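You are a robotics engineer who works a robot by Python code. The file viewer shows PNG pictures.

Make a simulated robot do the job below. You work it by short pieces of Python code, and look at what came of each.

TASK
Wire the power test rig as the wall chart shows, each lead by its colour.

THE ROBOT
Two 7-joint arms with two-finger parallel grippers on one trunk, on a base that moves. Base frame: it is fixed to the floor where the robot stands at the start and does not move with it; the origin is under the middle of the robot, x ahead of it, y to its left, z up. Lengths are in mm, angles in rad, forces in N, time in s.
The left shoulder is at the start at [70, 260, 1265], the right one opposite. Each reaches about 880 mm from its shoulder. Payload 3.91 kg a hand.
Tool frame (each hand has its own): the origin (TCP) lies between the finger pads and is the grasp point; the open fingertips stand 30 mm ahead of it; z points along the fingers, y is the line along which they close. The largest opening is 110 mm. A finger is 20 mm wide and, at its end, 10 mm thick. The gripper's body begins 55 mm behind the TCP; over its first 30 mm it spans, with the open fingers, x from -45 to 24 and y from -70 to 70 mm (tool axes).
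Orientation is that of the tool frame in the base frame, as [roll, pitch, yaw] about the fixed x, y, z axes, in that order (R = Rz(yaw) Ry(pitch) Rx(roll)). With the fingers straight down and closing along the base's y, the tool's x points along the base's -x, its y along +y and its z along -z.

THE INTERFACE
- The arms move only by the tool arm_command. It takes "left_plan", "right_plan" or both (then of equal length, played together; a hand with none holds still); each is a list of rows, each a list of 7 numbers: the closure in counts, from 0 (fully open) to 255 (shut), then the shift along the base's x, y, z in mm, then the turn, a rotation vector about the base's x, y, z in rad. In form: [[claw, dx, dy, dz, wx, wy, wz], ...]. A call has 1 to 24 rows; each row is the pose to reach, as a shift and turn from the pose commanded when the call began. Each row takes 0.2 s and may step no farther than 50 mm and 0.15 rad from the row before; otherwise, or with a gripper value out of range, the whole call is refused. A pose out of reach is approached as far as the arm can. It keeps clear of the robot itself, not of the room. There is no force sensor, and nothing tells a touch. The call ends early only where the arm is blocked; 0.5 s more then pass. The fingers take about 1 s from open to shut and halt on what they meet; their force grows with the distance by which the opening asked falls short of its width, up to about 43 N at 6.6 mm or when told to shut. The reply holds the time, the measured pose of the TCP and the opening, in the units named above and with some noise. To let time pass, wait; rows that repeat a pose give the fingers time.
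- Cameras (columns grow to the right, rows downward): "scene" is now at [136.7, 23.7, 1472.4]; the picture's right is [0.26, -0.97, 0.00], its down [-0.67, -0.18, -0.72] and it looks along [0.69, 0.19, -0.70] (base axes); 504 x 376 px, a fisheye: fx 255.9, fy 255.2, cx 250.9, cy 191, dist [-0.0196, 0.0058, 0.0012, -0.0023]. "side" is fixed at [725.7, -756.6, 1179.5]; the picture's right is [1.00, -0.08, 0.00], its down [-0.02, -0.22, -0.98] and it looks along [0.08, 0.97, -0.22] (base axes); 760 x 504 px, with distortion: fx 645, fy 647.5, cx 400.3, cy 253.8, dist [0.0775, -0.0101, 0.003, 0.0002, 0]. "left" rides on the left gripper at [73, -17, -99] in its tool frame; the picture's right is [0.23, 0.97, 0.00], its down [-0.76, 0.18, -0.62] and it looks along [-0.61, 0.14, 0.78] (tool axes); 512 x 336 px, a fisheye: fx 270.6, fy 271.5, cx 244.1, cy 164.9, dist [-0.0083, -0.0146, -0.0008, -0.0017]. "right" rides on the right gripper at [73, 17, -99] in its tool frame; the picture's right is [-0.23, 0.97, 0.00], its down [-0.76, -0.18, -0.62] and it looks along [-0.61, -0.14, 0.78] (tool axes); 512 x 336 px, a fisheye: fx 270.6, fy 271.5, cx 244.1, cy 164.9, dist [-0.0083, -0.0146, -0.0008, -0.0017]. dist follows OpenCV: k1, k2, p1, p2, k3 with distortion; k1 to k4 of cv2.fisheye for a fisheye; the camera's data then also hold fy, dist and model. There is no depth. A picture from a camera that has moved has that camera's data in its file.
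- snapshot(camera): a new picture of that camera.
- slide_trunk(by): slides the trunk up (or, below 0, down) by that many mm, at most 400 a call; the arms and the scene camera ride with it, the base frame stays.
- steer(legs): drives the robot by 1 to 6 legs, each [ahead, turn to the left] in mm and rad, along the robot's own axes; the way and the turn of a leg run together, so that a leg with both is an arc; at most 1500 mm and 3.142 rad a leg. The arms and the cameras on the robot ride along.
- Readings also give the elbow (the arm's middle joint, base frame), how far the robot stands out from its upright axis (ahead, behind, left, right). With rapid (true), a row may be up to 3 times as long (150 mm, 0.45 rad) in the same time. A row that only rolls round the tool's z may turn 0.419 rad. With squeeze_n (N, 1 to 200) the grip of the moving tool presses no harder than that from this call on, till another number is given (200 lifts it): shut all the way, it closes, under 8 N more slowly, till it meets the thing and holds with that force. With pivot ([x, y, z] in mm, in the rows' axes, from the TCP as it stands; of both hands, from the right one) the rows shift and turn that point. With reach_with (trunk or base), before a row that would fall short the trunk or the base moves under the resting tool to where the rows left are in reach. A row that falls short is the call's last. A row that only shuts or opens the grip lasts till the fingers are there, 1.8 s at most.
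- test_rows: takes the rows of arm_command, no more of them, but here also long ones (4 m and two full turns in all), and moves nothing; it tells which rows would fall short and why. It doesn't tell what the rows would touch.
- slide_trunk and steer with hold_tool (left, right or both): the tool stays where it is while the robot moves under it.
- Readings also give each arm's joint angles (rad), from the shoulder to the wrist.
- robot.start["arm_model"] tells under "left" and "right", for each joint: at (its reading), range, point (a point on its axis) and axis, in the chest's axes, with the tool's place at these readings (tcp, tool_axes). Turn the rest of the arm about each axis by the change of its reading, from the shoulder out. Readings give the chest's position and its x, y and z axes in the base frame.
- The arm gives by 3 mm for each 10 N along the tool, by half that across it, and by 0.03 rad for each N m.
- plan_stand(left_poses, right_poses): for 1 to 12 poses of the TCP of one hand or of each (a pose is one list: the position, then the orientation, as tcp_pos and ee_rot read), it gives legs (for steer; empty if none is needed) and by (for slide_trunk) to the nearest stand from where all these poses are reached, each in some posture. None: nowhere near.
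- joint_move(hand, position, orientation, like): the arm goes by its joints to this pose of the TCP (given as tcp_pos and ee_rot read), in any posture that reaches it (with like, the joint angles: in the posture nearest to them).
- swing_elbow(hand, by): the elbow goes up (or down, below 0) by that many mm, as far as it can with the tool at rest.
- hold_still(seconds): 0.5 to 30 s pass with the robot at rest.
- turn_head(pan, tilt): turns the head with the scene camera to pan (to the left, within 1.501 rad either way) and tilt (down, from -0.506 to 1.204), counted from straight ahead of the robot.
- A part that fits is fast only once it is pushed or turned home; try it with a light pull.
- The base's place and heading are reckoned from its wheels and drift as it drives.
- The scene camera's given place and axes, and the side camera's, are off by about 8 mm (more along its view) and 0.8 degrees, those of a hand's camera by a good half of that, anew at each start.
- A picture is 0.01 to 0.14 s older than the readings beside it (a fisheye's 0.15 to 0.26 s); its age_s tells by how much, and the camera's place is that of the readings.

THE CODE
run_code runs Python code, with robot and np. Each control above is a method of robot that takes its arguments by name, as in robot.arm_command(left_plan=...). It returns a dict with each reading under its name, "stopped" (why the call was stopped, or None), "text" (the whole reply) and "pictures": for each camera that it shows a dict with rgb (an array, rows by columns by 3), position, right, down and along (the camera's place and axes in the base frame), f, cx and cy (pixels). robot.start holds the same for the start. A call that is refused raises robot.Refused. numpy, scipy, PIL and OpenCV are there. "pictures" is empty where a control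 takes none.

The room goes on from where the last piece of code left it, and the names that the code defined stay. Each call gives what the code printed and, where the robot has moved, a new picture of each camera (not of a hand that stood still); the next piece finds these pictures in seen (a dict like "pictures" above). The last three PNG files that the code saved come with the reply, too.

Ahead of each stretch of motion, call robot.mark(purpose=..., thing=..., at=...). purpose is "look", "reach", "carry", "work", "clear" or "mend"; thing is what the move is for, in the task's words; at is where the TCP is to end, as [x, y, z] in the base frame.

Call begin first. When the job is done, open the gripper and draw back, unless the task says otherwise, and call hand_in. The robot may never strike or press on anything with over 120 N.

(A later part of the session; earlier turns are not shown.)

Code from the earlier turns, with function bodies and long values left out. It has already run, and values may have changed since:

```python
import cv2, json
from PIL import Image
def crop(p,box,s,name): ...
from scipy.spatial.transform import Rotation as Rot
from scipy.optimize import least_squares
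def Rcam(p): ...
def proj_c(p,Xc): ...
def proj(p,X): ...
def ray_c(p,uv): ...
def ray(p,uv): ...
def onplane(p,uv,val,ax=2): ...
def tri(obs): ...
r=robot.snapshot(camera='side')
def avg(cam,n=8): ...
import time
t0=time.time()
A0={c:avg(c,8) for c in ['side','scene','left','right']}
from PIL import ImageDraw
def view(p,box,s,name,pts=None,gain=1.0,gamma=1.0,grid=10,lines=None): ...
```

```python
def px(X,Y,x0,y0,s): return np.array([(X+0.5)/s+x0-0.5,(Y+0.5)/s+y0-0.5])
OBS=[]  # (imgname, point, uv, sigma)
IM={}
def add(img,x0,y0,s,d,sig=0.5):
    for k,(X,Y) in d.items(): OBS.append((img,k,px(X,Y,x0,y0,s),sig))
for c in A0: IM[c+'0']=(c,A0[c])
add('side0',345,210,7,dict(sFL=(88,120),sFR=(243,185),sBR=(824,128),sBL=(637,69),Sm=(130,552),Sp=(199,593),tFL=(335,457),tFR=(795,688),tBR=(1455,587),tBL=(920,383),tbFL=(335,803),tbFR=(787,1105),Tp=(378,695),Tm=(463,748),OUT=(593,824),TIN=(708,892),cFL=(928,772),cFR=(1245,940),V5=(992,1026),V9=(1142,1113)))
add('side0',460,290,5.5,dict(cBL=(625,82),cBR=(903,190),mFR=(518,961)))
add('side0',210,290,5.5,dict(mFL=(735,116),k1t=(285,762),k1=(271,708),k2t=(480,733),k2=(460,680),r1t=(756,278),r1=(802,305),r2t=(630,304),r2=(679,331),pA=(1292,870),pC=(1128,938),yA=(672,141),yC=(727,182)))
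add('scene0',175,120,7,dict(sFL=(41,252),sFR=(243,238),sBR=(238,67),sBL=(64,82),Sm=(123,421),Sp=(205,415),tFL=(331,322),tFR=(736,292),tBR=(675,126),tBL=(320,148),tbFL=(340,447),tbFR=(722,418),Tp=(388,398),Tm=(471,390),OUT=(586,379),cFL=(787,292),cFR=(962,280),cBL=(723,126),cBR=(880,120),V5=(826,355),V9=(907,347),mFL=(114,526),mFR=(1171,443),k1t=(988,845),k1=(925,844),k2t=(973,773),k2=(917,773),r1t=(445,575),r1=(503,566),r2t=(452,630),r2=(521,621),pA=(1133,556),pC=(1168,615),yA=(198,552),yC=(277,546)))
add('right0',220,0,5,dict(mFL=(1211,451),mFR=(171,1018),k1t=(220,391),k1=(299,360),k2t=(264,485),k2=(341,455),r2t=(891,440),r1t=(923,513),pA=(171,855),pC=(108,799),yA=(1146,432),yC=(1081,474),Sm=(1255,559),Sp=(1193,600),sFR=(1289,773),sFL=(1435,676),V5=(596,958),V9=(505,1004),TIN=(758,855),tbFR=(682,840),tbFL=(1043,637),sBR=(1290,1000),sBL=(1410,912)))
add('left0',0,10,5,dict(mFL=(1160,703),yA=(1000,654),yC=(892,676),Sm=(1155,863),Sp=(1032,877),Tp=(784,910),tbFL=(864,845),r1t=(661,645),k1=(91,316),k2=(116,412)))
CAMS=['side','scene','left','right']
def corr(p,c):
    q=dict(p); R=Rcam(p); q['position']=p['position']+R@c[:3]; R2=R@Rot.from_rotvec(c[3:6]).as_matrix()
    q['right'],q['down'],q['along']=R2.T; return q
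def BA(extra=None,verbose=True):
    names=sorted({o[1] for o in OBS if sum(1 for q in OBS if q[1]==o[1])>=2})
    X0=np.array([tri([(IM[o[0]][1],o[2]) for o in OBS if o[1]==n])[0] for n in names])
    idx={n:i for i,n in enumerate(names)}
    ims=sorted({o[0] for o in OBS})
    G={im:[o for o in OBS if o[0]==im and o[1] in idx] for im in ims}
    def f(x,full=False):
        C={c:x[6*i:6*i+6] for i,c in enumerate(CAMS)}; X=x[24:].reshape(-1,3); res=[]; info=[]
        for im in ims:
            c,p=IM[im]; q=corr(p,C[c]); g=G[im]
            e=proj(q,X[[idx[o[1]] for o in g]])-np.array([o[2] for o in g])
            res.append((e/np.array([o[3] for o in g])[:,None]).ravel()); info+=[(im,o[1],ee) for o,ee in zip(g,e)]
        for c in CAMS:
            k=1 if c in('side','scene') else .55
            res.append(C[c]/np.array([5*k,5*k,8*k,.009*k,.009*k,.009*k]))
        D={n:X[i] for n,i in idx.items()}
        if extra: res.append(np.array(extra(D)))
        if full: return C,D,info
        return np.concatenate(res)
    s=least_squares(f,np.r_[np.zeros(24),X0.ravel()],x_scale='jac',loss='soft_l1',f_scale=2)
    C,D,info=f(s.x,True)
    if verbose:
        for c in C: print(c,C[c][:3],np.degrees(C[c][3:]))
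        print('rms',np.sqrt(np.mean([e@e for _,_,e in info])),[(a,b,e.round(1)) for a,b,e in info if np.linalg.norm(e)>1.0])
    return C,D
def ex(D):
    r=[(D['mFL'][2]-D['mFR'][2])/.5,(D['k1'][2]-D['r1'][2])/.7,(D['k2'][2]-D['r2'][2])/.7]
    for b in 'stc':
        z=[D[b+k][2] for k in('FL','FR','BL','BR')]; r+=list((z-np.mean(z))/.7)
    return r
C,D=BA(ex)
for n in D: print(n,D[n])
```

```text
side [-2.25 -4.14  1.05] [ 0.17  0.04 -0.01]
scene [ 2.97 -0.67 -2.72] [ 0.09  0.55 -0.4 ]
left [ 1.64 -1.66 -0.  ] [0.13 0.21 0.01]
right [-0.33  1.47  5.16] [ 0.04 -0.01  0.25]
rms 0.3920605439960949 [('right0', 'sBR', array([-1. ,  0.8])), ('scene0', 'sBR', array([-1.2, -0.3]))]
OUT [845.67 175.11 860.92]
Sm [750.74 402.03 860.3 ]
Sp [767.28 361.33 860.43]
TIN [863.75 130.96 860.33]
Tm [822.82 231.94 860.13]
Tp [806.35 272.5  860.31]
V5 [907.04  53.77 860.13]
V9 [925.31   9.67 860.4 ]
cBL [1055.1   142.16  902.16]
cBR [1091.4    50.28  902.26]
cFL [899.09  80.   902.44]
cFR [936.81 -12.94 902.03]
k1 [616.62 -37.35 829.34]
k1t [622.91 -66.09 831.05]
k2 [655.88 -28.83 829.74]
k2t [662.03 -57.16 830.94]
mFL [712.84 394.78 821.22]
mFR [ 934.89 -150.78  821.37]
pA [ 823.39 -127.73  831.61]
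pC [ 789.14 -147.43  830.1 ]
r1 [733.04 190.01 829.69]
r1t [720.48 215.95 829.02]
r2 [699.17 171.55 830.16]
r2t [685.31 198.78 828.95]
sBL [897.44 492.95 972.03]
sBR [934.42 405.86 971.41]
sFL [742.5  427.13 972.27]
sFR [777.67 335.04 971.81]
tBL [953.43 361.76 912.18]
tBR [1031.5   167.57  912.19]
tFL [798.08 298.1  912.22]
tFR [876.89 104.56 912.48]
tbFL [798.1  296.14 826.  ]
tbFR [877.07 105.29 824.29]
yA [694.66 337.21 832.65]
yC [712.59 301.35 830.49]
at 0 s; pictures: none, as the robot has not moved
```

```python
S=np.array([D[k] for k in ['Sm','Sp','Tp','Tm','OUT','TIN','V5','V9']])
u,s_,vt=np.linalg.svd(S[:,:2]-S[:,:2].mean(0)); d=vt[0]*np.sign(vt[0][1]); PHI=np.arctan2(-d[0],d[1]); print(np.degrees(PHI))
RB=Rot.from_euler('z',PHI).as_matrix()
toB=lambda X:np.array(X,float)@RB
frB=lambda X:np.array(X,float)@RB.T
for n in D: print(n,toB(D[n]))
sc=corr(A0['scene'],C['scene']); sd=corr(A0['side'],C['side'])
print('mat near',toB(onplane(sc,[px(1386,864,175,120,7),px(101,1027,175,120,7)],822)))
print('table corner',toB(onplane(sc,[px(1424,882,175,120,7),px(0,1066,175,120,7)],821)))
print('pad IN',toB(onplane(sd,px(609,636,460,290,5.5),860.3)), toB(onplane(sd,[px(797,907,460,290,5.5),px(436,703,460,290,5.5)],825)))
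rr=corr(A0['right'],C['right']); ll=corr(A0['left'],C['left'])
print('yellow loop',[ (toB(a),b) for a,b in [tri([(sd,(221.5,329)),(sc,(209.5,244)),(rr,(423,7.5)),(ll,(158.5,27.5))])]])
print('black loop',[ (toB(a),b) for a,b in [tri([(sd,(265,340.5)),(sc,(221,232)),(rr,(412,37)),(ll,(144.5,64))])]])
print('red loop',[ (toB(a),b) for a,b in [tri([(sd,(416,397.5)),(sc,(300.5,198)),(rr,(312,148))])]])
AM=robot.start['arm_model']
def fk(h,q,full=False):
    m=AM[h]; R=np.eye(3); t=np.zeros(3); pts=[];axs=[]
    for i in range(7):
        a=np.array(m['axis'][i]); a=a/np.linalg.norm(a); p=np.array(m['point'][i])
        pts.append(R@p+t); axs.append(R@a)
        Ri=Rot.from_rotvec(a*(q[i]-m['at'][i])).as_matrix()
        t=t+R@(p-Ri@p); R=R@Ri
    T=np.array(m['tool_axes']).T
    if full: return R@np.array(m['tcp'])+t,R@T,np.array(pts),np.array(axs)
    return R@np.array(m['tcp'])+t,R@T
for h in AM: print(h,fk(h,AM[h]['at']))
view(A0['scene'],(0,0,504,376),3,'a.png',gamma=0.7,grid=0)
```

```text
23.975463712468713
OUT [ 843.86 -183.63  860.92]
Sm [849.33  62.28 860.3 ]
Sp [847.9   18.38 860.43]
TIN [ 842.44 -231.32  860.33]
Tm [ 846.08 -122.42  860.13]
Tp [847.51 -78.67 860.31]
V5 [ 850.63 -319.44  860.13]
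V9 [ 849.41 -367.16  860.4 ]
cBL [1021.83 -298.84  902.16]
cBR [1017.67 -397.54  902.26]
cFL [ 854.02 -292.24  902.44]
cFR [ 850.72 -392.49  902.03]
k1 [ 548.24 -284.69  829.34]
k1t [ 542.31 -313.51  831.05]
k2 [ 587.58 -292.85  829.74]
k2t [ 581.69 -321.24  830.94]
mFL [811.75  71.06 821.22]
mFR [ 792.96 -517.66  821.37]
pA [ 700.45 -451.29  831.61]
pC [ 661.15 -455.37  830.1 ]
r1 [ 747.   -124.25  829.69]
r1t [746.07 -95.44 829.02]
r2 [ 708.55 -127.36  830.16]
r2t [706.95 -96.85 828.95]
sBL [1020.32   85.75  972.03]
sBR [1018.71   -8.86  971.41]
sFL [852.    88.57 972.27]
sFR [846.71  -9.87 971.81]
tBL [1018.17  -56.87  912.18]
tBR [1010.59 -266.04  912.19]
tFL [850.35 -51.91 912.22]
tFR [ 843.72 -260.78  912.48]
tbFL [849.58 -53.72 826.  ]
tbFR [ 844.18 -260.19  824.29]
yA [771.75  25.84 832.65]
yC [773.56 -14.2  830.49]
mat near [[ 494.71 -509.91  822.  ]
 [ 511.15   78.97  822.  ]]
table corner [[ 480.78 -526.24  821.  ]
 [ 496.43  122.87  821.  ]]
pad IN [[ 846.4  -482.58  860.3 ]] [[ 849.79 -531.98  825.  ]
 [ 844.06 -434.91  825.  ]]
yellow loop [(array([576.74,  16.9 , 840.44]), [[-1.0, 1.2], [-1.7, -1.3], [-1.6, -0.4], [-1.8, 0.3]])]
black loop [(array([629.04, -24.79, 823.94]), [[-3.9, 1.8], [-0.4, -1.0], [-0.6, 0.7], [0.3, 1.6]])]
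red loop [(array([ 736.53, -321.38,  823.48]), [[-2.8, 2.7], [-0.0, -0.3], [0.7, 1.6]])]
left (array([ 514.5,  368.1, -154.3]), array([[-1.,  0.,  0.],
       [ 0.,  1.,  0.],
       [-0.,  0., -1.]]))
right (array([521. , -77.8, -74.3]), array([[-1., -0.,  0.],
       [-0.,  1., -0.],
       [-0., -0., -1.]]))
at 0 s; pictures: a.png
```

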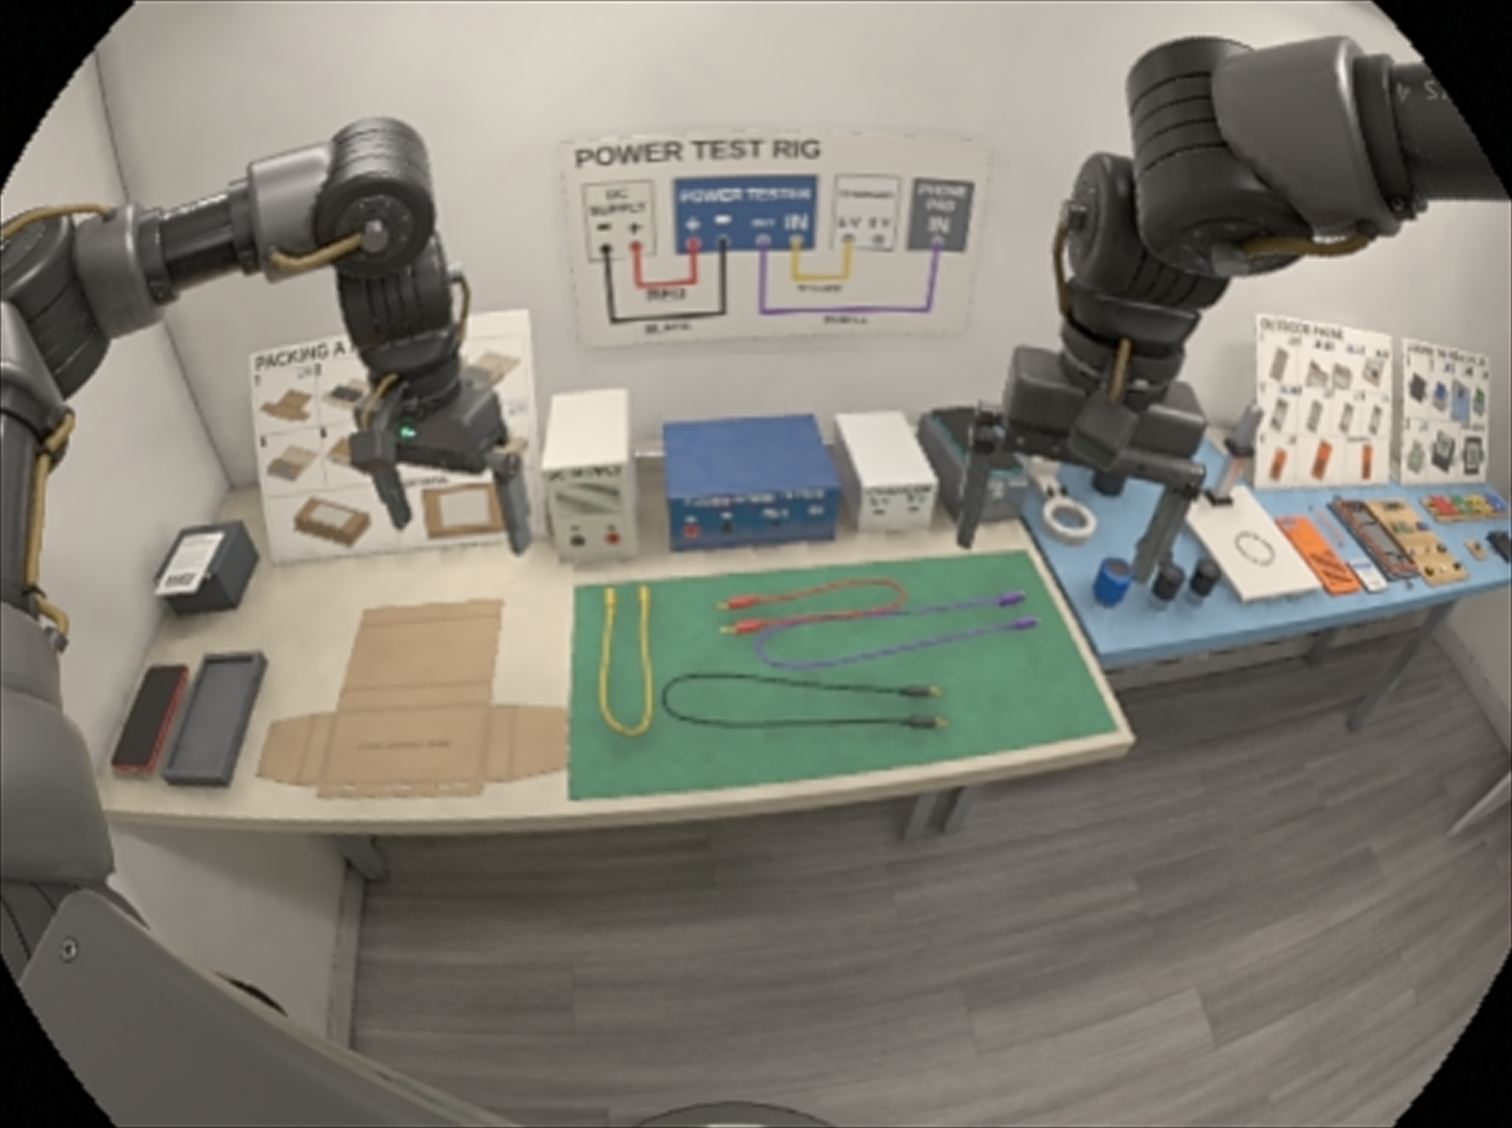

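```python
PHI=np.radians(22.2); RB=Rot.from_euler('z',PHI).as_matrix()
for n in D: print(n,toB(D[n]),end='; ')
def Rtool(yaw,th,roll=0,cam=1):
    # plug axis horizontal at bench yaw (deg); fingers lean th deg from straight down towards the plug's tip; roll about the plug axis
    t=np.radians(th); z=np.array([np.sin(t),0,-np.cos(t)]); x=cam*np.array([np.cos(t),0,np.sin(t)]); y=np.cross(z,x)
    return RB@Rot.from_euler('z',yaw,degrees=True).as_matrix()@Rot.from_euler('x',roll,degrees=True).as_matrix()@np.c_[x,y,z]
def ik(h,p,R,q0,it=60,mid=0.0):
    rg=np.array(AM[h]['range']); q=np.array(q0,float); c=rg.mean(1); hw=(rg[:,1]-rg[:,0])/2
    for i in range(it):
        pp,RR,pts,axs=fk(h,q,True)
        e=np.r_[(p-pp)/300,Rot.from_matrix(R@RR.T).as_rotvec()]
        J=np.r_[np.cross(axs,pp-pts).T/300,axs.T]
        Ji=J.T@np.linalg.inv(J@J.T+1e-3*np.eye(6))
        dq=Ji@e
        if mid and i<it-10:
            g=-((q-c)/hw)**5/hw; dq+=(np.eye(7)-np.linalg.pinv(J)@J)@g*mid
        elif np.linalg.norm(e)<1e-4: break
        n=np.abs(dq).max(); dq*=min(1,.3/max(n,1e-9))
        q=np.clip(q+dq,rg[:,0],rg[:,1])
    return q,np.linalg.norm(e),np.min(np.minimum(q-rg[:,0],rg[:,1]-q))
def inchest(p,R,stand):
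    n0,l0,hd,z=stand; Rc=Rot.from_euler('z',np.radians(hd)).as_matrix(); o=frB([n0,l0,z]); return Rc.T@(p-o),Rc.T@R
PADIN=frB([861,-456,860.3])
def pose(g,yaw,th=45,roll=0,cam=1):
    R=Rtool(yaw,th,roll,cam); return np.array(g)-23*R[:,2],R
nn=RB[:,0]
poses={k:pose(D[k]-20*nn,0) for k in ['Sm','Sp','Tp','Tm','OUT','TIN','V5']}; poses['pad']=pose(PADIN-20*nn,0)
poses.update(r1=pose(D['r1'],90),r2=pose(D['r2'],90),k1=pose(D['k1'],-100),k2=pose(D['k2'],-100),pA=pose(D['pA'],-80),pC=pose(D['pC'],-80),yA=pose(D['yA'],0),yC=pose(D['yC'],0))
seeds={'left':[0.8,0.5,-1.2,1.5,-0.5,0.3,0.],'right':[0.8,0.5,-1.2,1.5,-0.5,0.3,0.]}
for stand in [(100,-60,22.2,1265),(150,-150,22.2,1265),(150,-150,22.2,1165),(180,-75,0,1200)]:
    print('\n',stand)
    for h in ['left','right']:
        o=[]
        for k,(p,R) in poses.items():
            pc,Rc=inchest(p,R,stand); q,e,m=ik(h,pc,Rc,seeds[h],50,0.3)
            o.append(f"{k}:{m:.2f}" if e<2e-3 else f"{k}:X")
        print(h,' '.join(o))
```

```text
OUT [ 849.15 -157.4   860.92]; Sm [846.99  88.56 860.3 ]; Sp [846.93  44.64 860.43]; TIN [ 849.21 -205.11  860.33]; Tm [849.46 -96.15 860.13]; Tp [849.54 -52.38 860.31]; V5 [ 860.11 -292.93  860.13]; V9 [ 860.37 -340.67  860.4 ]; cBL [1030.6  -267.04  902.16]; cBR [1029.5  -365.82  902.26]; cFL [ 862.67 -265.64  902.44]; cFR [ 862.48 -365.94  902.03]; k1 [ 556.79 -267.57  829.34]; k1t [ 551.76 -296.55  831.05]; k2 [ 596.37 -274.51  829.74]; k2t [ 591.36 -303.06  830.94]; mFL [809.16  96.18 821.22]; mFR [ 808.62 -492.84  821.37]; pA [ 714.09 -429.38  831.61]; pC [ 674.94 -434.67  830.1 ]; r1 [ 750.49 -101.05  829.69]; r1t [748.67 -72.28 829.02]; r2 [ 712.16 -105.34  830.16]; r2t [709.61 -74.9  828.95]; sBL [1017.17  117.32  972.03]; sBR [1018.5    22.71  971.41]; sFL [848.85 114.92 972.27];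 sFR [846.61  16.37 971.81]; tBL [1019.45  -25.3   912.18]; tBR [1018.35 -234.6   912.19]; tFL [851.55 -25.54 912.22]; tFR [ 851.39 -234.52  912.48]; tbFL [850.84 -27.37 826.  ]; tbFR [ 851.84 -233.91  824.29]; yA [770.58  49.74 832.65]; yC [773.63   9.77 830.49]; 
 (100, -60, 22.2, 1265)
left Sm:0.77 Sp:0.67 Tp:0.42 Tm:0.29 OUT:0.11 TIN:X V5:X pad:X r1:X r2:X k1:0.33 k2:0.25 pA:X pC:X yA:0.74 yC:0.64
right Sm:X Sp:0.08 Tp:0.37 Tm:0.49 OUT:0.64 TIN:0.76 V5:0.92 pad:1.03 r1:0.58 r2:0.66 k1:0.01 k2:0.00 pA:0.05 pC:0.09 yA:0.16 yC:0.27

 (150, -150, 22.2, 1265)
left Sm:0.90 Sp:0.84 Tp:0.71 Tm:0.60 OUT:0.44 TIN:0.32 V5:0.04 pad:X r1:X r2:0.02 k1:0.61 k2:0.56 pA:X pC:0.08 yA:0.79 yC:0.84
right Sm:X Sp:X Tp:0.20 Tm:0.32 OUT:0.48 TIN:0.60 V5:0.79 pad:0.97 r1:0.56 r2:0.65 k1:X k2:X pA:0.06 pC:0.04 yA:X yC:0.07

 (150, -150, 22.2, 1165)
left Sm:0.53 Sp:0.47 Tp:0.38 Tm:0.35 OUT:0.31 TIN:0.28 V5:0.07 pad:X r1:X r2:X k1:0.63 k2:0.60 pA:0.11 pC:0.15 yA:0.42 yC:0.37
right Sm:X Sp:X Tp:0.18 Tm:0.29 OUT:0.31 TIN:0.35 V5:0.44 pad:0.64 r1:0.65 r2:0.72 k1:X k2:X pA:0.02 pC:0.01 yA:X yC:0.07

 (180, -75, 0, 1200)
left Sm:0.29 Sp:0.24 Tp:0.22 Tm:0.22 OUT:0.21 TIN:0.20 V5:0.15 pad:X r1:X r2:X k1:0.48 k2:0.59 pA:0.49 pC:0.47 yA:0.02 yC:0.04
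right Sm:X Sp:X Tp:X Tm:0.08 OUT:0.22 TIN:0.33 V5:0.50 pad:0.77 r1:0.19 r2:0.32 k1:X k2:X pA:0.00 pC:0.05 yA:X yC:X
at 0 s; pictures: none, as the robot has not moved
```

```python
def skew(a): return np.array([[0,-a[2],a[1]],[a[2],0,-a[0]],[-a[1],a[0],0]])
def fkb(h,Q):
    m=AM[h]; N=len(Q); R=np.tile(np.eye(3),(N,1,1)); t=np.zeros((N,3)); pts=np.zeros((N,7,3)); axs=np.zeros((N,7,3))
    for i in range(7):
        a=np.array(m['axis'][i]); a=a/np.linalg.norm(a); p=np.array(m['point'][i]); K=skew(a)
        pts[:,i]=R@p+t; axs[:,i]=R@a; d=(Q[:,i]-m['at'][i])[:,None,None]
        Ri=np.eye(3)+np.sin(d)*K+(1-np.cos(d))*(K@K)
        t=t+np.einsum('nij,nj->ni',R,p-Ri@p); R=R@Ri
    return R@np.array(m['tcp'])+t,R@np.array(m['tool_axes']).T,pts,axs
def ikb(h,Pp,Rr,Q0,it=70,mid=.25):
    rg=np.array(AM[h]['range']); Q=np.array(Q0,float); c=rg.mean(1)
    for i in range(it):
        pp,RR,pts,axs=fkb(h,Q)
        e=np.c_[(Pp-pp)/300,Rot.from_matrix(Rr@RR.transpose(0,2,1)).as_rotvec()]
        J=np.concatenate([np.cross(axs,pp[:,None]-pts)/300,axs],2).transpose(0,2,1)
        Ji=J.transpose(0,2,1)@np.linalg.inv(J@J.transpose(0,2,1)+3e-4*np.eye(6))
        dq=np.einsum('nij,nj->ni',Ji,e)
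        if mid and i<it-8:
            w=np.exp(-(Q-rg[:,0])/.2)-np.exp(-(rg[:,1]-Q)/.2); w/=np.abs(w).sum(1,keepdims=True)+1e-3
            dq+=(w-np.einsum('nij,nj->ni',Ji@J,w))*mid
        n=np.abs(dq).max(1,keepdims=True); dq*=np.minimum(1,.3/np.maximum(n,1e-9))
        Q=np.clip(Q+dq,rg[:,0]-.3,rg[:,1]+.3)
    m=np.minimum(Q-rg[:,0],rg[:,1]-Q); en=np.linalg.norm(e,axis=1)
    return Q,en,np.where(en<3e-3,m.min(1),-1)
SEEDS=np.array([[0.8,0.5,-1.2,1.5,-0.5,0.3,0.],[1.8,0.7,-2.0,1.5,-1,0.3,0.],[0.3,0.3,0,1.5,0,0,0.]])
def evalst(h,plist,stands):
    Pp=[];Rr=[]
    for st in stands:
        for p,R in plist:
            a,b=inchest(p,R,st); Pp.append(a); Rr.append(b)
    Pp=np.repeat(Pp,len(SEEDS),0); Rr=np.repeat(Rr,len(SEEDS),0)
    Q,e,m=ikb(h,Pp,Rr,np.tile(SEEDS,(len(Pp)//len(SEEDS),1)))
    m=m.reshape(len(stands),len(plist),-1); Q=Q.reshape(len(stands),len(plist),-1,7); j=m.argmax(2)
    return m.max(2),np.take_along_axis(Q,j[:,:,None,None],2)[:,:,0]
def mk(th):
    P_={k:pose(D[k]-20*nn,0,th) for k in ['Sm','Sp','Tp','Tm','OUT','TIN','V5']}; P_['pad']=pose(PADIN-20*nn,0,th)
    P_.update(r1=pose(D['r1'],93,th),r2=pose(D['r2'],94,th),k1=pose(D['k1'],-100,th),k2=pose(D['k2'],-100,th),pA=pose(D['pA'],-84,th),pC=pose(D['pC'],-84,th),yA=pose(D['yA'],0,th),yC=pose(D['yC'],0,th))
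    return P_
stands=[(n,l,hd,z) for n in (60,120,180) for l in (-50,-120,-190,-260) for hd in (0,11,22) for z in (1165,1265,1350)]
t0=time.time(); RES={}
for th in (35,):
    P_=mk(th); K=list(P_)
    for h in AM: RES[th,h]=evalst(h,list(P_.values()),stands)
print(time.time()-t0)
for th in (35,):
    L=RES[th,'left'][0]; Rr=RES[th,'right'][0]; ix=K.index
    def job(a,b): return np.maximum(np.minimum(L[:,ix(a)],L[:,ix(b)]),np.minimum(Rr[:,ix(a)],Rr[:,ix(b)]))
    sc_=np.array([job(*j) for j in [('r1','Sp'),('r2','Tp'),('k1','Sm'),('k2','Tm'),('yA','V5'),('yC','TIN'),('pA','OUT'),('pC','pad')]]).T
    for i in np.argsort(-sc_.min(1))[:10]: print(stands[i],sc_[i])
    print('    ',K)
    for i in np.argsort(-sc_.min(1))[:4]: print(stands[i]); print(L[i]); print(Rr[i])
```

```text
8.161554336547852
(180, -50, 22, 1350) [0.16 0.43 0.24 0.18 0.22 0.33 0.23 0.18]
(180, -120, 11, 1350) [0.2  0.16 0.65 0.62 0.18 0.47 0.26 0.18]
(120, -190, 11, 1350) [0.31 0.25 0.8  0.76 0.3  0.58 0.15 0.31]
(180, -260, 0, 1350) [0.14 0.15 0.53 0.63 0.67 0.66 0.77 0.4 ]
(180, -50, 22, 1265) [0.2  0.41 0.27 0.23 0.25 0.34 0.14 0.13]
(180, -260, 0, 1265) [0.12 0.14 0.29 0.4  0.35 0.37 0.41 0.41]
(120, -50, 22, 1165) [0.12 0.34 0.26 0.22 0.15 0.22 0.12 0.12]
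(180, -190, 0, 1165) [0.11 0.14 0.18 0.29 0.22 0.23 0.3  0.22]
(60, -190, 11, 1265) [0.15 0.2  0.73 0.59 0.23 0.54 0.11 0.26]
(180, -50, 22, 1165) [0.13 0.35 0.26 0.24 0.17 0.18 0.12 0.11]
     ['Sm', 'Sp', 'Tp', 'Tm', 'OUT', 'TIN', 'V5', 'pad', 'r1', 'r2', 'k1', 'k2', 'pA', 'pC', 'yA', 'yC']
(180, -50, 22, 1350)
[ 0.77  0.67  0.43  0.32  0.12 -1.   -1.   -1.   -1.   -1.    0.24  0.18 -1.   -1.    0.74  0.64]
[-0.03  0.16  0.43  0.54  0.69  0.78  0.83  0.94  0.66  0.66  0.12  0.12  0.23  0.18  0.22  0.33]
(180, -120, 11, 1350)
[ 0.82  0.75  0.79  0.73  0.59  0.47  0.18 -1.    0.2   0.16  0.65  0.62 -0.01  0.09  0.8   0.85]
[-1.   -1.   -0.12  0.08  0.26  0.38  0.55  0.82  0.11  0.27 -0.03 -0.04  0.26  0.18 -1.   -1.  ]
(120, -190, 11, 1350)
[ 0.9   0.86  0.8   0.82  0.7   0.58  0.3  -1.    0.31  0.25  0.8   0.76  0.15  0.26  0.96  0.93]
[-1.   -1.   -1.   -1.   -1.   -1.    0.18  0.52 -1.   -1.    0.01  0.04  0.22  0.31 -1.   -1.  ]
(180, -260, 0, 1350)
[0.8  0.76 0.75 0.77 0.77 0.7  0.68 0.4  0.14 0.15 0.53 0.63 0.81 0.81 0.67 0.66]
[-1.   -1.   -1.   -1.   -1.   -1.   -1.    0.28 -1.   -1.   -0.2  -1.   -0.11  0.09 -1.   -1.  ]
at 0 s; pictures: none, as the robot has not moved
```

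```python
for z in (200,300,400,800): print(z,onplane(sc,[(251,367.5),(213,375),(291,375)],z).round(0).tolist())
print('legs at floor',toB(onplane(sc,[(304,278),(316,276),(127,292)],0)))
stands=[(n,l,hd,z) for n in (140,170,200) for l in (-130,-160,-190,-220,-250) for hd in (0,5,10) for z in (1300,1350,1400)]
P_=mk(40); 
for k,y in (('pA',-84),('pC',-84),('yA',0),('yC',0)): P_[k+'0']=pose(D[k],y,0); P_[k+'0f']=pose(D[k],y,0,0,-1)
K=list(P_); ix=K.index
for h in AM: RES[h]=evalst(h,list(P_.values()),stands)
L=RES['left'][0]; Rr=RES['right'][0]
need=np.c_[L[:,[ix(k) for k in ['Sm','Sp','Tp','Tm','OUT','TIN','V5','r1','r2','k1','k2','yA','yC']]],Rr[:,[ix(k) for k in ['TIN','V5','pad']]]]
print(K)
for i in np.argsort(-need.min(1))[:6]: print(stands[i],need[i].min()); print(L[i]); print(Rr[i])
need=L[:,:16]
for i in np.argsort(-need.min(1))[:3]: print(stands[i],need[i].min()); print(L[i]); print(Rr[i]); print(RES['left'][1][i][[ix('r1'),ix('Sp'),ix('pad')]])
```

```text
200 [[270.0, 40.0, 200.0], [180.0, 198.0, 200.0], [274.0, -151.0, 200.0]]
300 [[259.0, 39.0, 300.0], [177.0, 184.0, 300.0], [263.0, -137.0, 300.0]]
400 [[249.0, 37.0, 400.0], [173.0, 170.0, 400.0], [252.0, -124.0, 400.0]]
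800 [[207.0, 31.0, 800.0], [159.0, 115.0, 800.0], [209.0, -70.0, 800.0]]
legs at floor [[ 807.58 -478.14    0.  ]
 [ 807.67 -560.64    0.  ]
 [ 796.25  678.33    0.  ]]
['Sm', 'Sp', 'Tp', 'Tm', 'OUT', 'TIN', 'V5', 'pad', 'r1', 'r2', 'k1', 'k2', 'pA', 'pC', 'yA', 'yC', 'pA0', 'pA0f', 'pC0', 'pC0f', 'yA0', 'yA0f', 'yC0', 'yC0f']
(200, -130, 5, 1400) 0.21680666263674997
[ 0.85  0.86  0.86  0.83  0.75  0.63  0.36 -1.    0.25  0.22  0.7   0.72  0.27  0.31  0.8   0.84 -1.   -1.   -1.   -1.    0.53  0.46  0.52  0.43]
[-1.   -1.   -1.   -1.    0.09  0.23  0.4   0.66 -1.    0.01  0.    0.09  0.33  0.38 -1.   -1.    0.45  0.39  0.46  0.45 -1.   -1.   -1.   -1.  ]
(200, -160, 10, 1400) 0.21182050019458742
[ 0.91  0.92  0.92  0.87  0.72  0.6   0.33 -1.    0.27  0.21  0.67  0.69  0.23  0.29  0.85  0.88 -1.   -1.   -1.   -1.    0.53  0.47  0.51  0.45]
[-1.   -1.   -1.   -1.    0.13  0.28  0.46  0.76 -1.    0.11 -0.03  0.06  0.36  0.25 -1.   -1.    0.46  0.48  0.47  0.52 -1.   -1.   -1.   -1.  ]
(200, -190, 10, 1400) 0.18974094652751355
[ 0.92  0.91  0.96  0.91  0.8   0.68  0.43 -1.    0.26  0.23  0.65  0.67  0.35  0.39  0.84  0.86 -1.   -1.   -1.   -1.    0.54  0.49  0.52  0.47]
[-1.   -1.   -1.   -1.    0.02  0.19  0.39  0.71 -1.    0.   -0.    0.07  0.32  0.24 -1.   -1.    0.45  0.48  0.46  0.51 -1.   -1.   -1.   -1.  ]
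(170, -130, 10, 1350) 0.17399128132114172
[ 0.87  0.89  0.87  0.8   0.66  0.53  0.25 -1.    0.2   0.17  0.73  0.7   0.14  0.21  0.78  0.82 -1.   -1.   -1.   -1.    0.47  0.41  0.47  0.39]
[-1.   -1.   -1.    0.02  0.22  0.34  0.51  0.79 -1.    0.21 -0.15 -0.07  0.36  0.18 -1.   -1.    0.44  0.44  0.45  0.49 -1.   -1.   -1.   -1.  ]
(140, -160, 10, 1350) 0.17223728091574628
[ 0.98  0.99  0.95  0.85  0.7   0.58  0.3  -1.    0.22  0.2   0.77  0.76  0.19  0.28  0.86  0.9  -1.   -1.   -1.   -1.    0.48  0.44  0.47  0.42]
[-1.   -1.   -1.   -1.   -0.01  0.17  0.37  0.66 -1.   -1.   -0.07  0.04  0.3   0.31 -1.   -1.    0.41  0.37  0.44  0.47 -1.   -1.   -1.   -1.  ]
(200, -160, 5, 1400) 0.14095901130346866
[ 0.85  0.85  0.89  0.85  0.81  0.71  0.46 -1.    0.25  0.15  0.67  0.7   0.39  0.41  0.79  0.82 -1.   -1.   -1.   -1.    0.54  0.48  0.53  0.45]
[-1.   -1.   -1.   -1.   -0.03  0.14  0.33  0.62 -1.   -1.    0.02  0.06  0.27  0.33 -1.   -1.    0.4   0.38  0.45  0.49 -1.   -1.   -1.   -1.  ]
(200, -250, 0, 1350) 0.08861668915157095
[0.71 0.67 0.66 0.68 0.73 0.72 0.68 0.41 0.09 0.1  0.53 0.61 0.83 0.83 0.61 0.61 0.31 0.31 0.31 0.31 0.53 0.51 0.52 0.48]
[-1.   -1.   -1.   -1.   -1.   -1.    0.04  0.41 -1.   -1.   -0.18 -1.   -0.01  0.14 -1.   -1.    0.16  0.12  0.26  0.25 -1.   -1.   -1.   -1.  ]
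[[ 1.31  0.13 -2.4   1.14 -1.38  0.07  1.54]
 [ 0.21  1.18 -0.9   1.84 -0.17 -0.86 -1.41]
 [ 0.85  0.   -1.23  1.   -0.31 -1.27 -1.35]]
(200, -250, 0, 1300) 0.08822830671858162
[0.59 0.55 0.54 0.57 0.59 0.54 0.51 0.43 0.09 0.1  0.38 0.47 0.87 0.83 0.47 0.46 0.34 0.34 0.32 0.32 0.45 0.43 0.45 0.42]
[-1.   -1.   -1.   -1.   -1.   -0.13  0.1   0.45 -1.   -1.   -1.   -1.    0.07  0.04 -1.   -1.    0.18  0.17  0.28  0.28 -1.   -1.   -1.   -1.  ]
[[ 1.45  0.16 -2.44  1.34 -1.38  0.13  1.64]
 [ 0.21  1.25 -0.77  1.96 -0.39 -0.9  -1.26]
 [ 0.85  0.03 -1.1   1.15 -0.44 -1.41 -1.34]]
(200, -250, 0, 1400) 0.08803881997991403
[0.86 0.82 0.8  0.82 0.85 0.81 0.79 0.34 0.09 0.1  0.56 0.6  0.77 0.78 0.78 0.77 0.25 0.27 0.27 0.28 0.61 0.58 0.59 0.55]
[-1.   -1.   -1.   -1.   -1.   -1.   -1.    0.34 -1.   -1.   -1.   -1.   -1.    0.04 -1.   -1.    0.15  0.01  0.22  0.2  -1.   -1.   -1.   -1.  ]
[[ 1.15  0.09 -2.34  0.85 -1.38  0.02  1.39]
 [ 0.32  1.12 -1.14  1.69  0.   -0.79 -1.46]
 [ 0.82 -0.06 -1.31  0.78 -0.17 -1.12 -1.41]]
at 0 s; pictures: none, as the robot has not moved
```

```python
def show(r,keys=None):
    print('\n'.join(l for l in r['text'].split('\n') if keys is None or any(k in l for k in keys)))
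tgt=frB([200,-175,0]); print(tgt)
hd=np.radians(8); ch=np.arctan2(tgt[1],tgt[0]); dist=np.hypot(*tgt[:2])
# turn on the spot, then one arc that ends at the heading wanted
a0=2*ch-hd; turn=hd-a0; arc=dist*(turn/2)/np.sin(turn/2)
print(a0,turn,arc)
robot.mark(purpose='reach',thing='red lead',at=(D['r1']+[0,0,20]).tolist())
r=robot.slide_trunk(by=115); show(r,['trunk','chest p','stop'])
r=robot.steer(legs=[[0,float(ch)],[float(dist),0],[0,float(hd-ch)]]); show(r)
r=robot.turn_head(pan=0.2,tilt=1.0); show(r,['head']); LAST=r
```

```text
[251.3  -86.46   0.  ]
-0.802360151517313 0.9419864916768593 275.8395847248416
trunk travel left (down, up): [-890.0, 50.0]
chest position: [1.4, 1.1, 1379.4]
t: 7.0
left_tcp_pos: [708.1, 355.9, 1225.3]
left_ee_rot: [-3.141, 0.001, -2.99]
left_gripper_width: 110.0
left_joint angles: [2.065, 0.806, -1.979, 1.772, -1.464, 0.319, 2.484]
left_elbow: [498.3, 469.5, 1503.6]
right_tcp_pos: [781.4, -85.0, 1305.8]
right_ee_rot: [-3.139, -0.002, -2.99]
right_gripper_width: 109.9
right_joint angles: [2.47, -0.016, -2.449, 1.686, -0.595, 0.805, -3.012]
right_elbow: [609.8, -267.5, 1658.7]
trunk travel left (down, up): [-890.0, 50.0]
robot x, y, heading: [252.7, -86.4, 0.154]
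stands out: [569.0, 284.0, 594.0, 327.0]
chest position: [254.9, -86.9, 1379.4]
chest axes: [[0.9885, 0.1512, 0.0], [-0.1512, 0.9885, -0.0004], [-0.0001, 0.0004, 1.0]]
head pan, tilt: [0.264, 0.77]
robot x, y, heading: [252.7, -86.4, 0.154]
head pan, tilt: [0.202, 1.0]
at 8 s; pictures: scene, right, left, side
```

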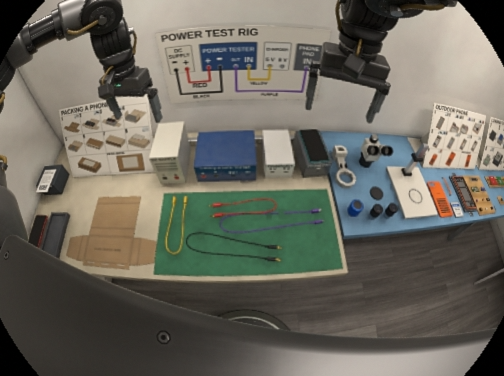

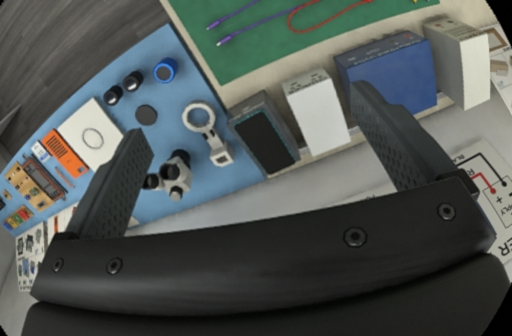

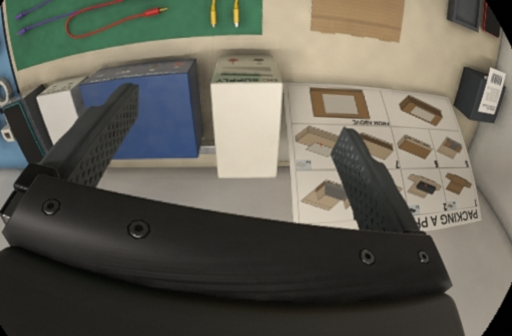

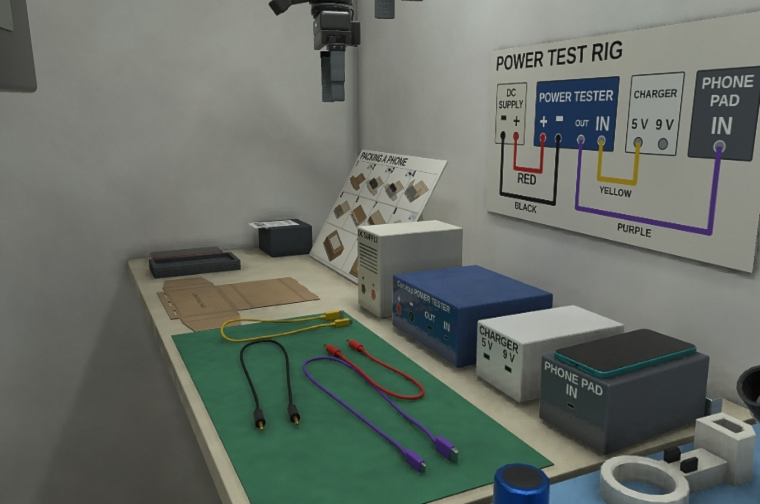

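```python
A1={c:avg(c,6) for c in ['side','scene','left','right']}
for c in A1: IM[c+'1']=(c,A1[c]); print(c,A1[c]['position'])
names=list(D)
XD=np.array([D[n] for n in names])
view(A1['scene'],(145,115,355,280),7,'a.png',pts=proj(corr(A1['scene'],C['scene']),XD),grid=0,gamma=.8)
view(A1['right'],(190,0,500,185),5,'b.png',pts=proj(corr(A1['right'],C['right']),XD),grid=0,gamma=.8)
view(A1['left'],(0,0,300,190),5,'c.png',pts=proj(corr(A1['left'],C['left']),XD),grid=0,gamma=.8)
```

```text
side [ 725.7 -756.6 1179.5]
scene [ 374.6  -52.6 1567.9]
left [ 639.1  326.7 1323.1]
right [ 707.   -78.5 1404.3]
at 8 s; pictures: a.png, b.png, c.png
```

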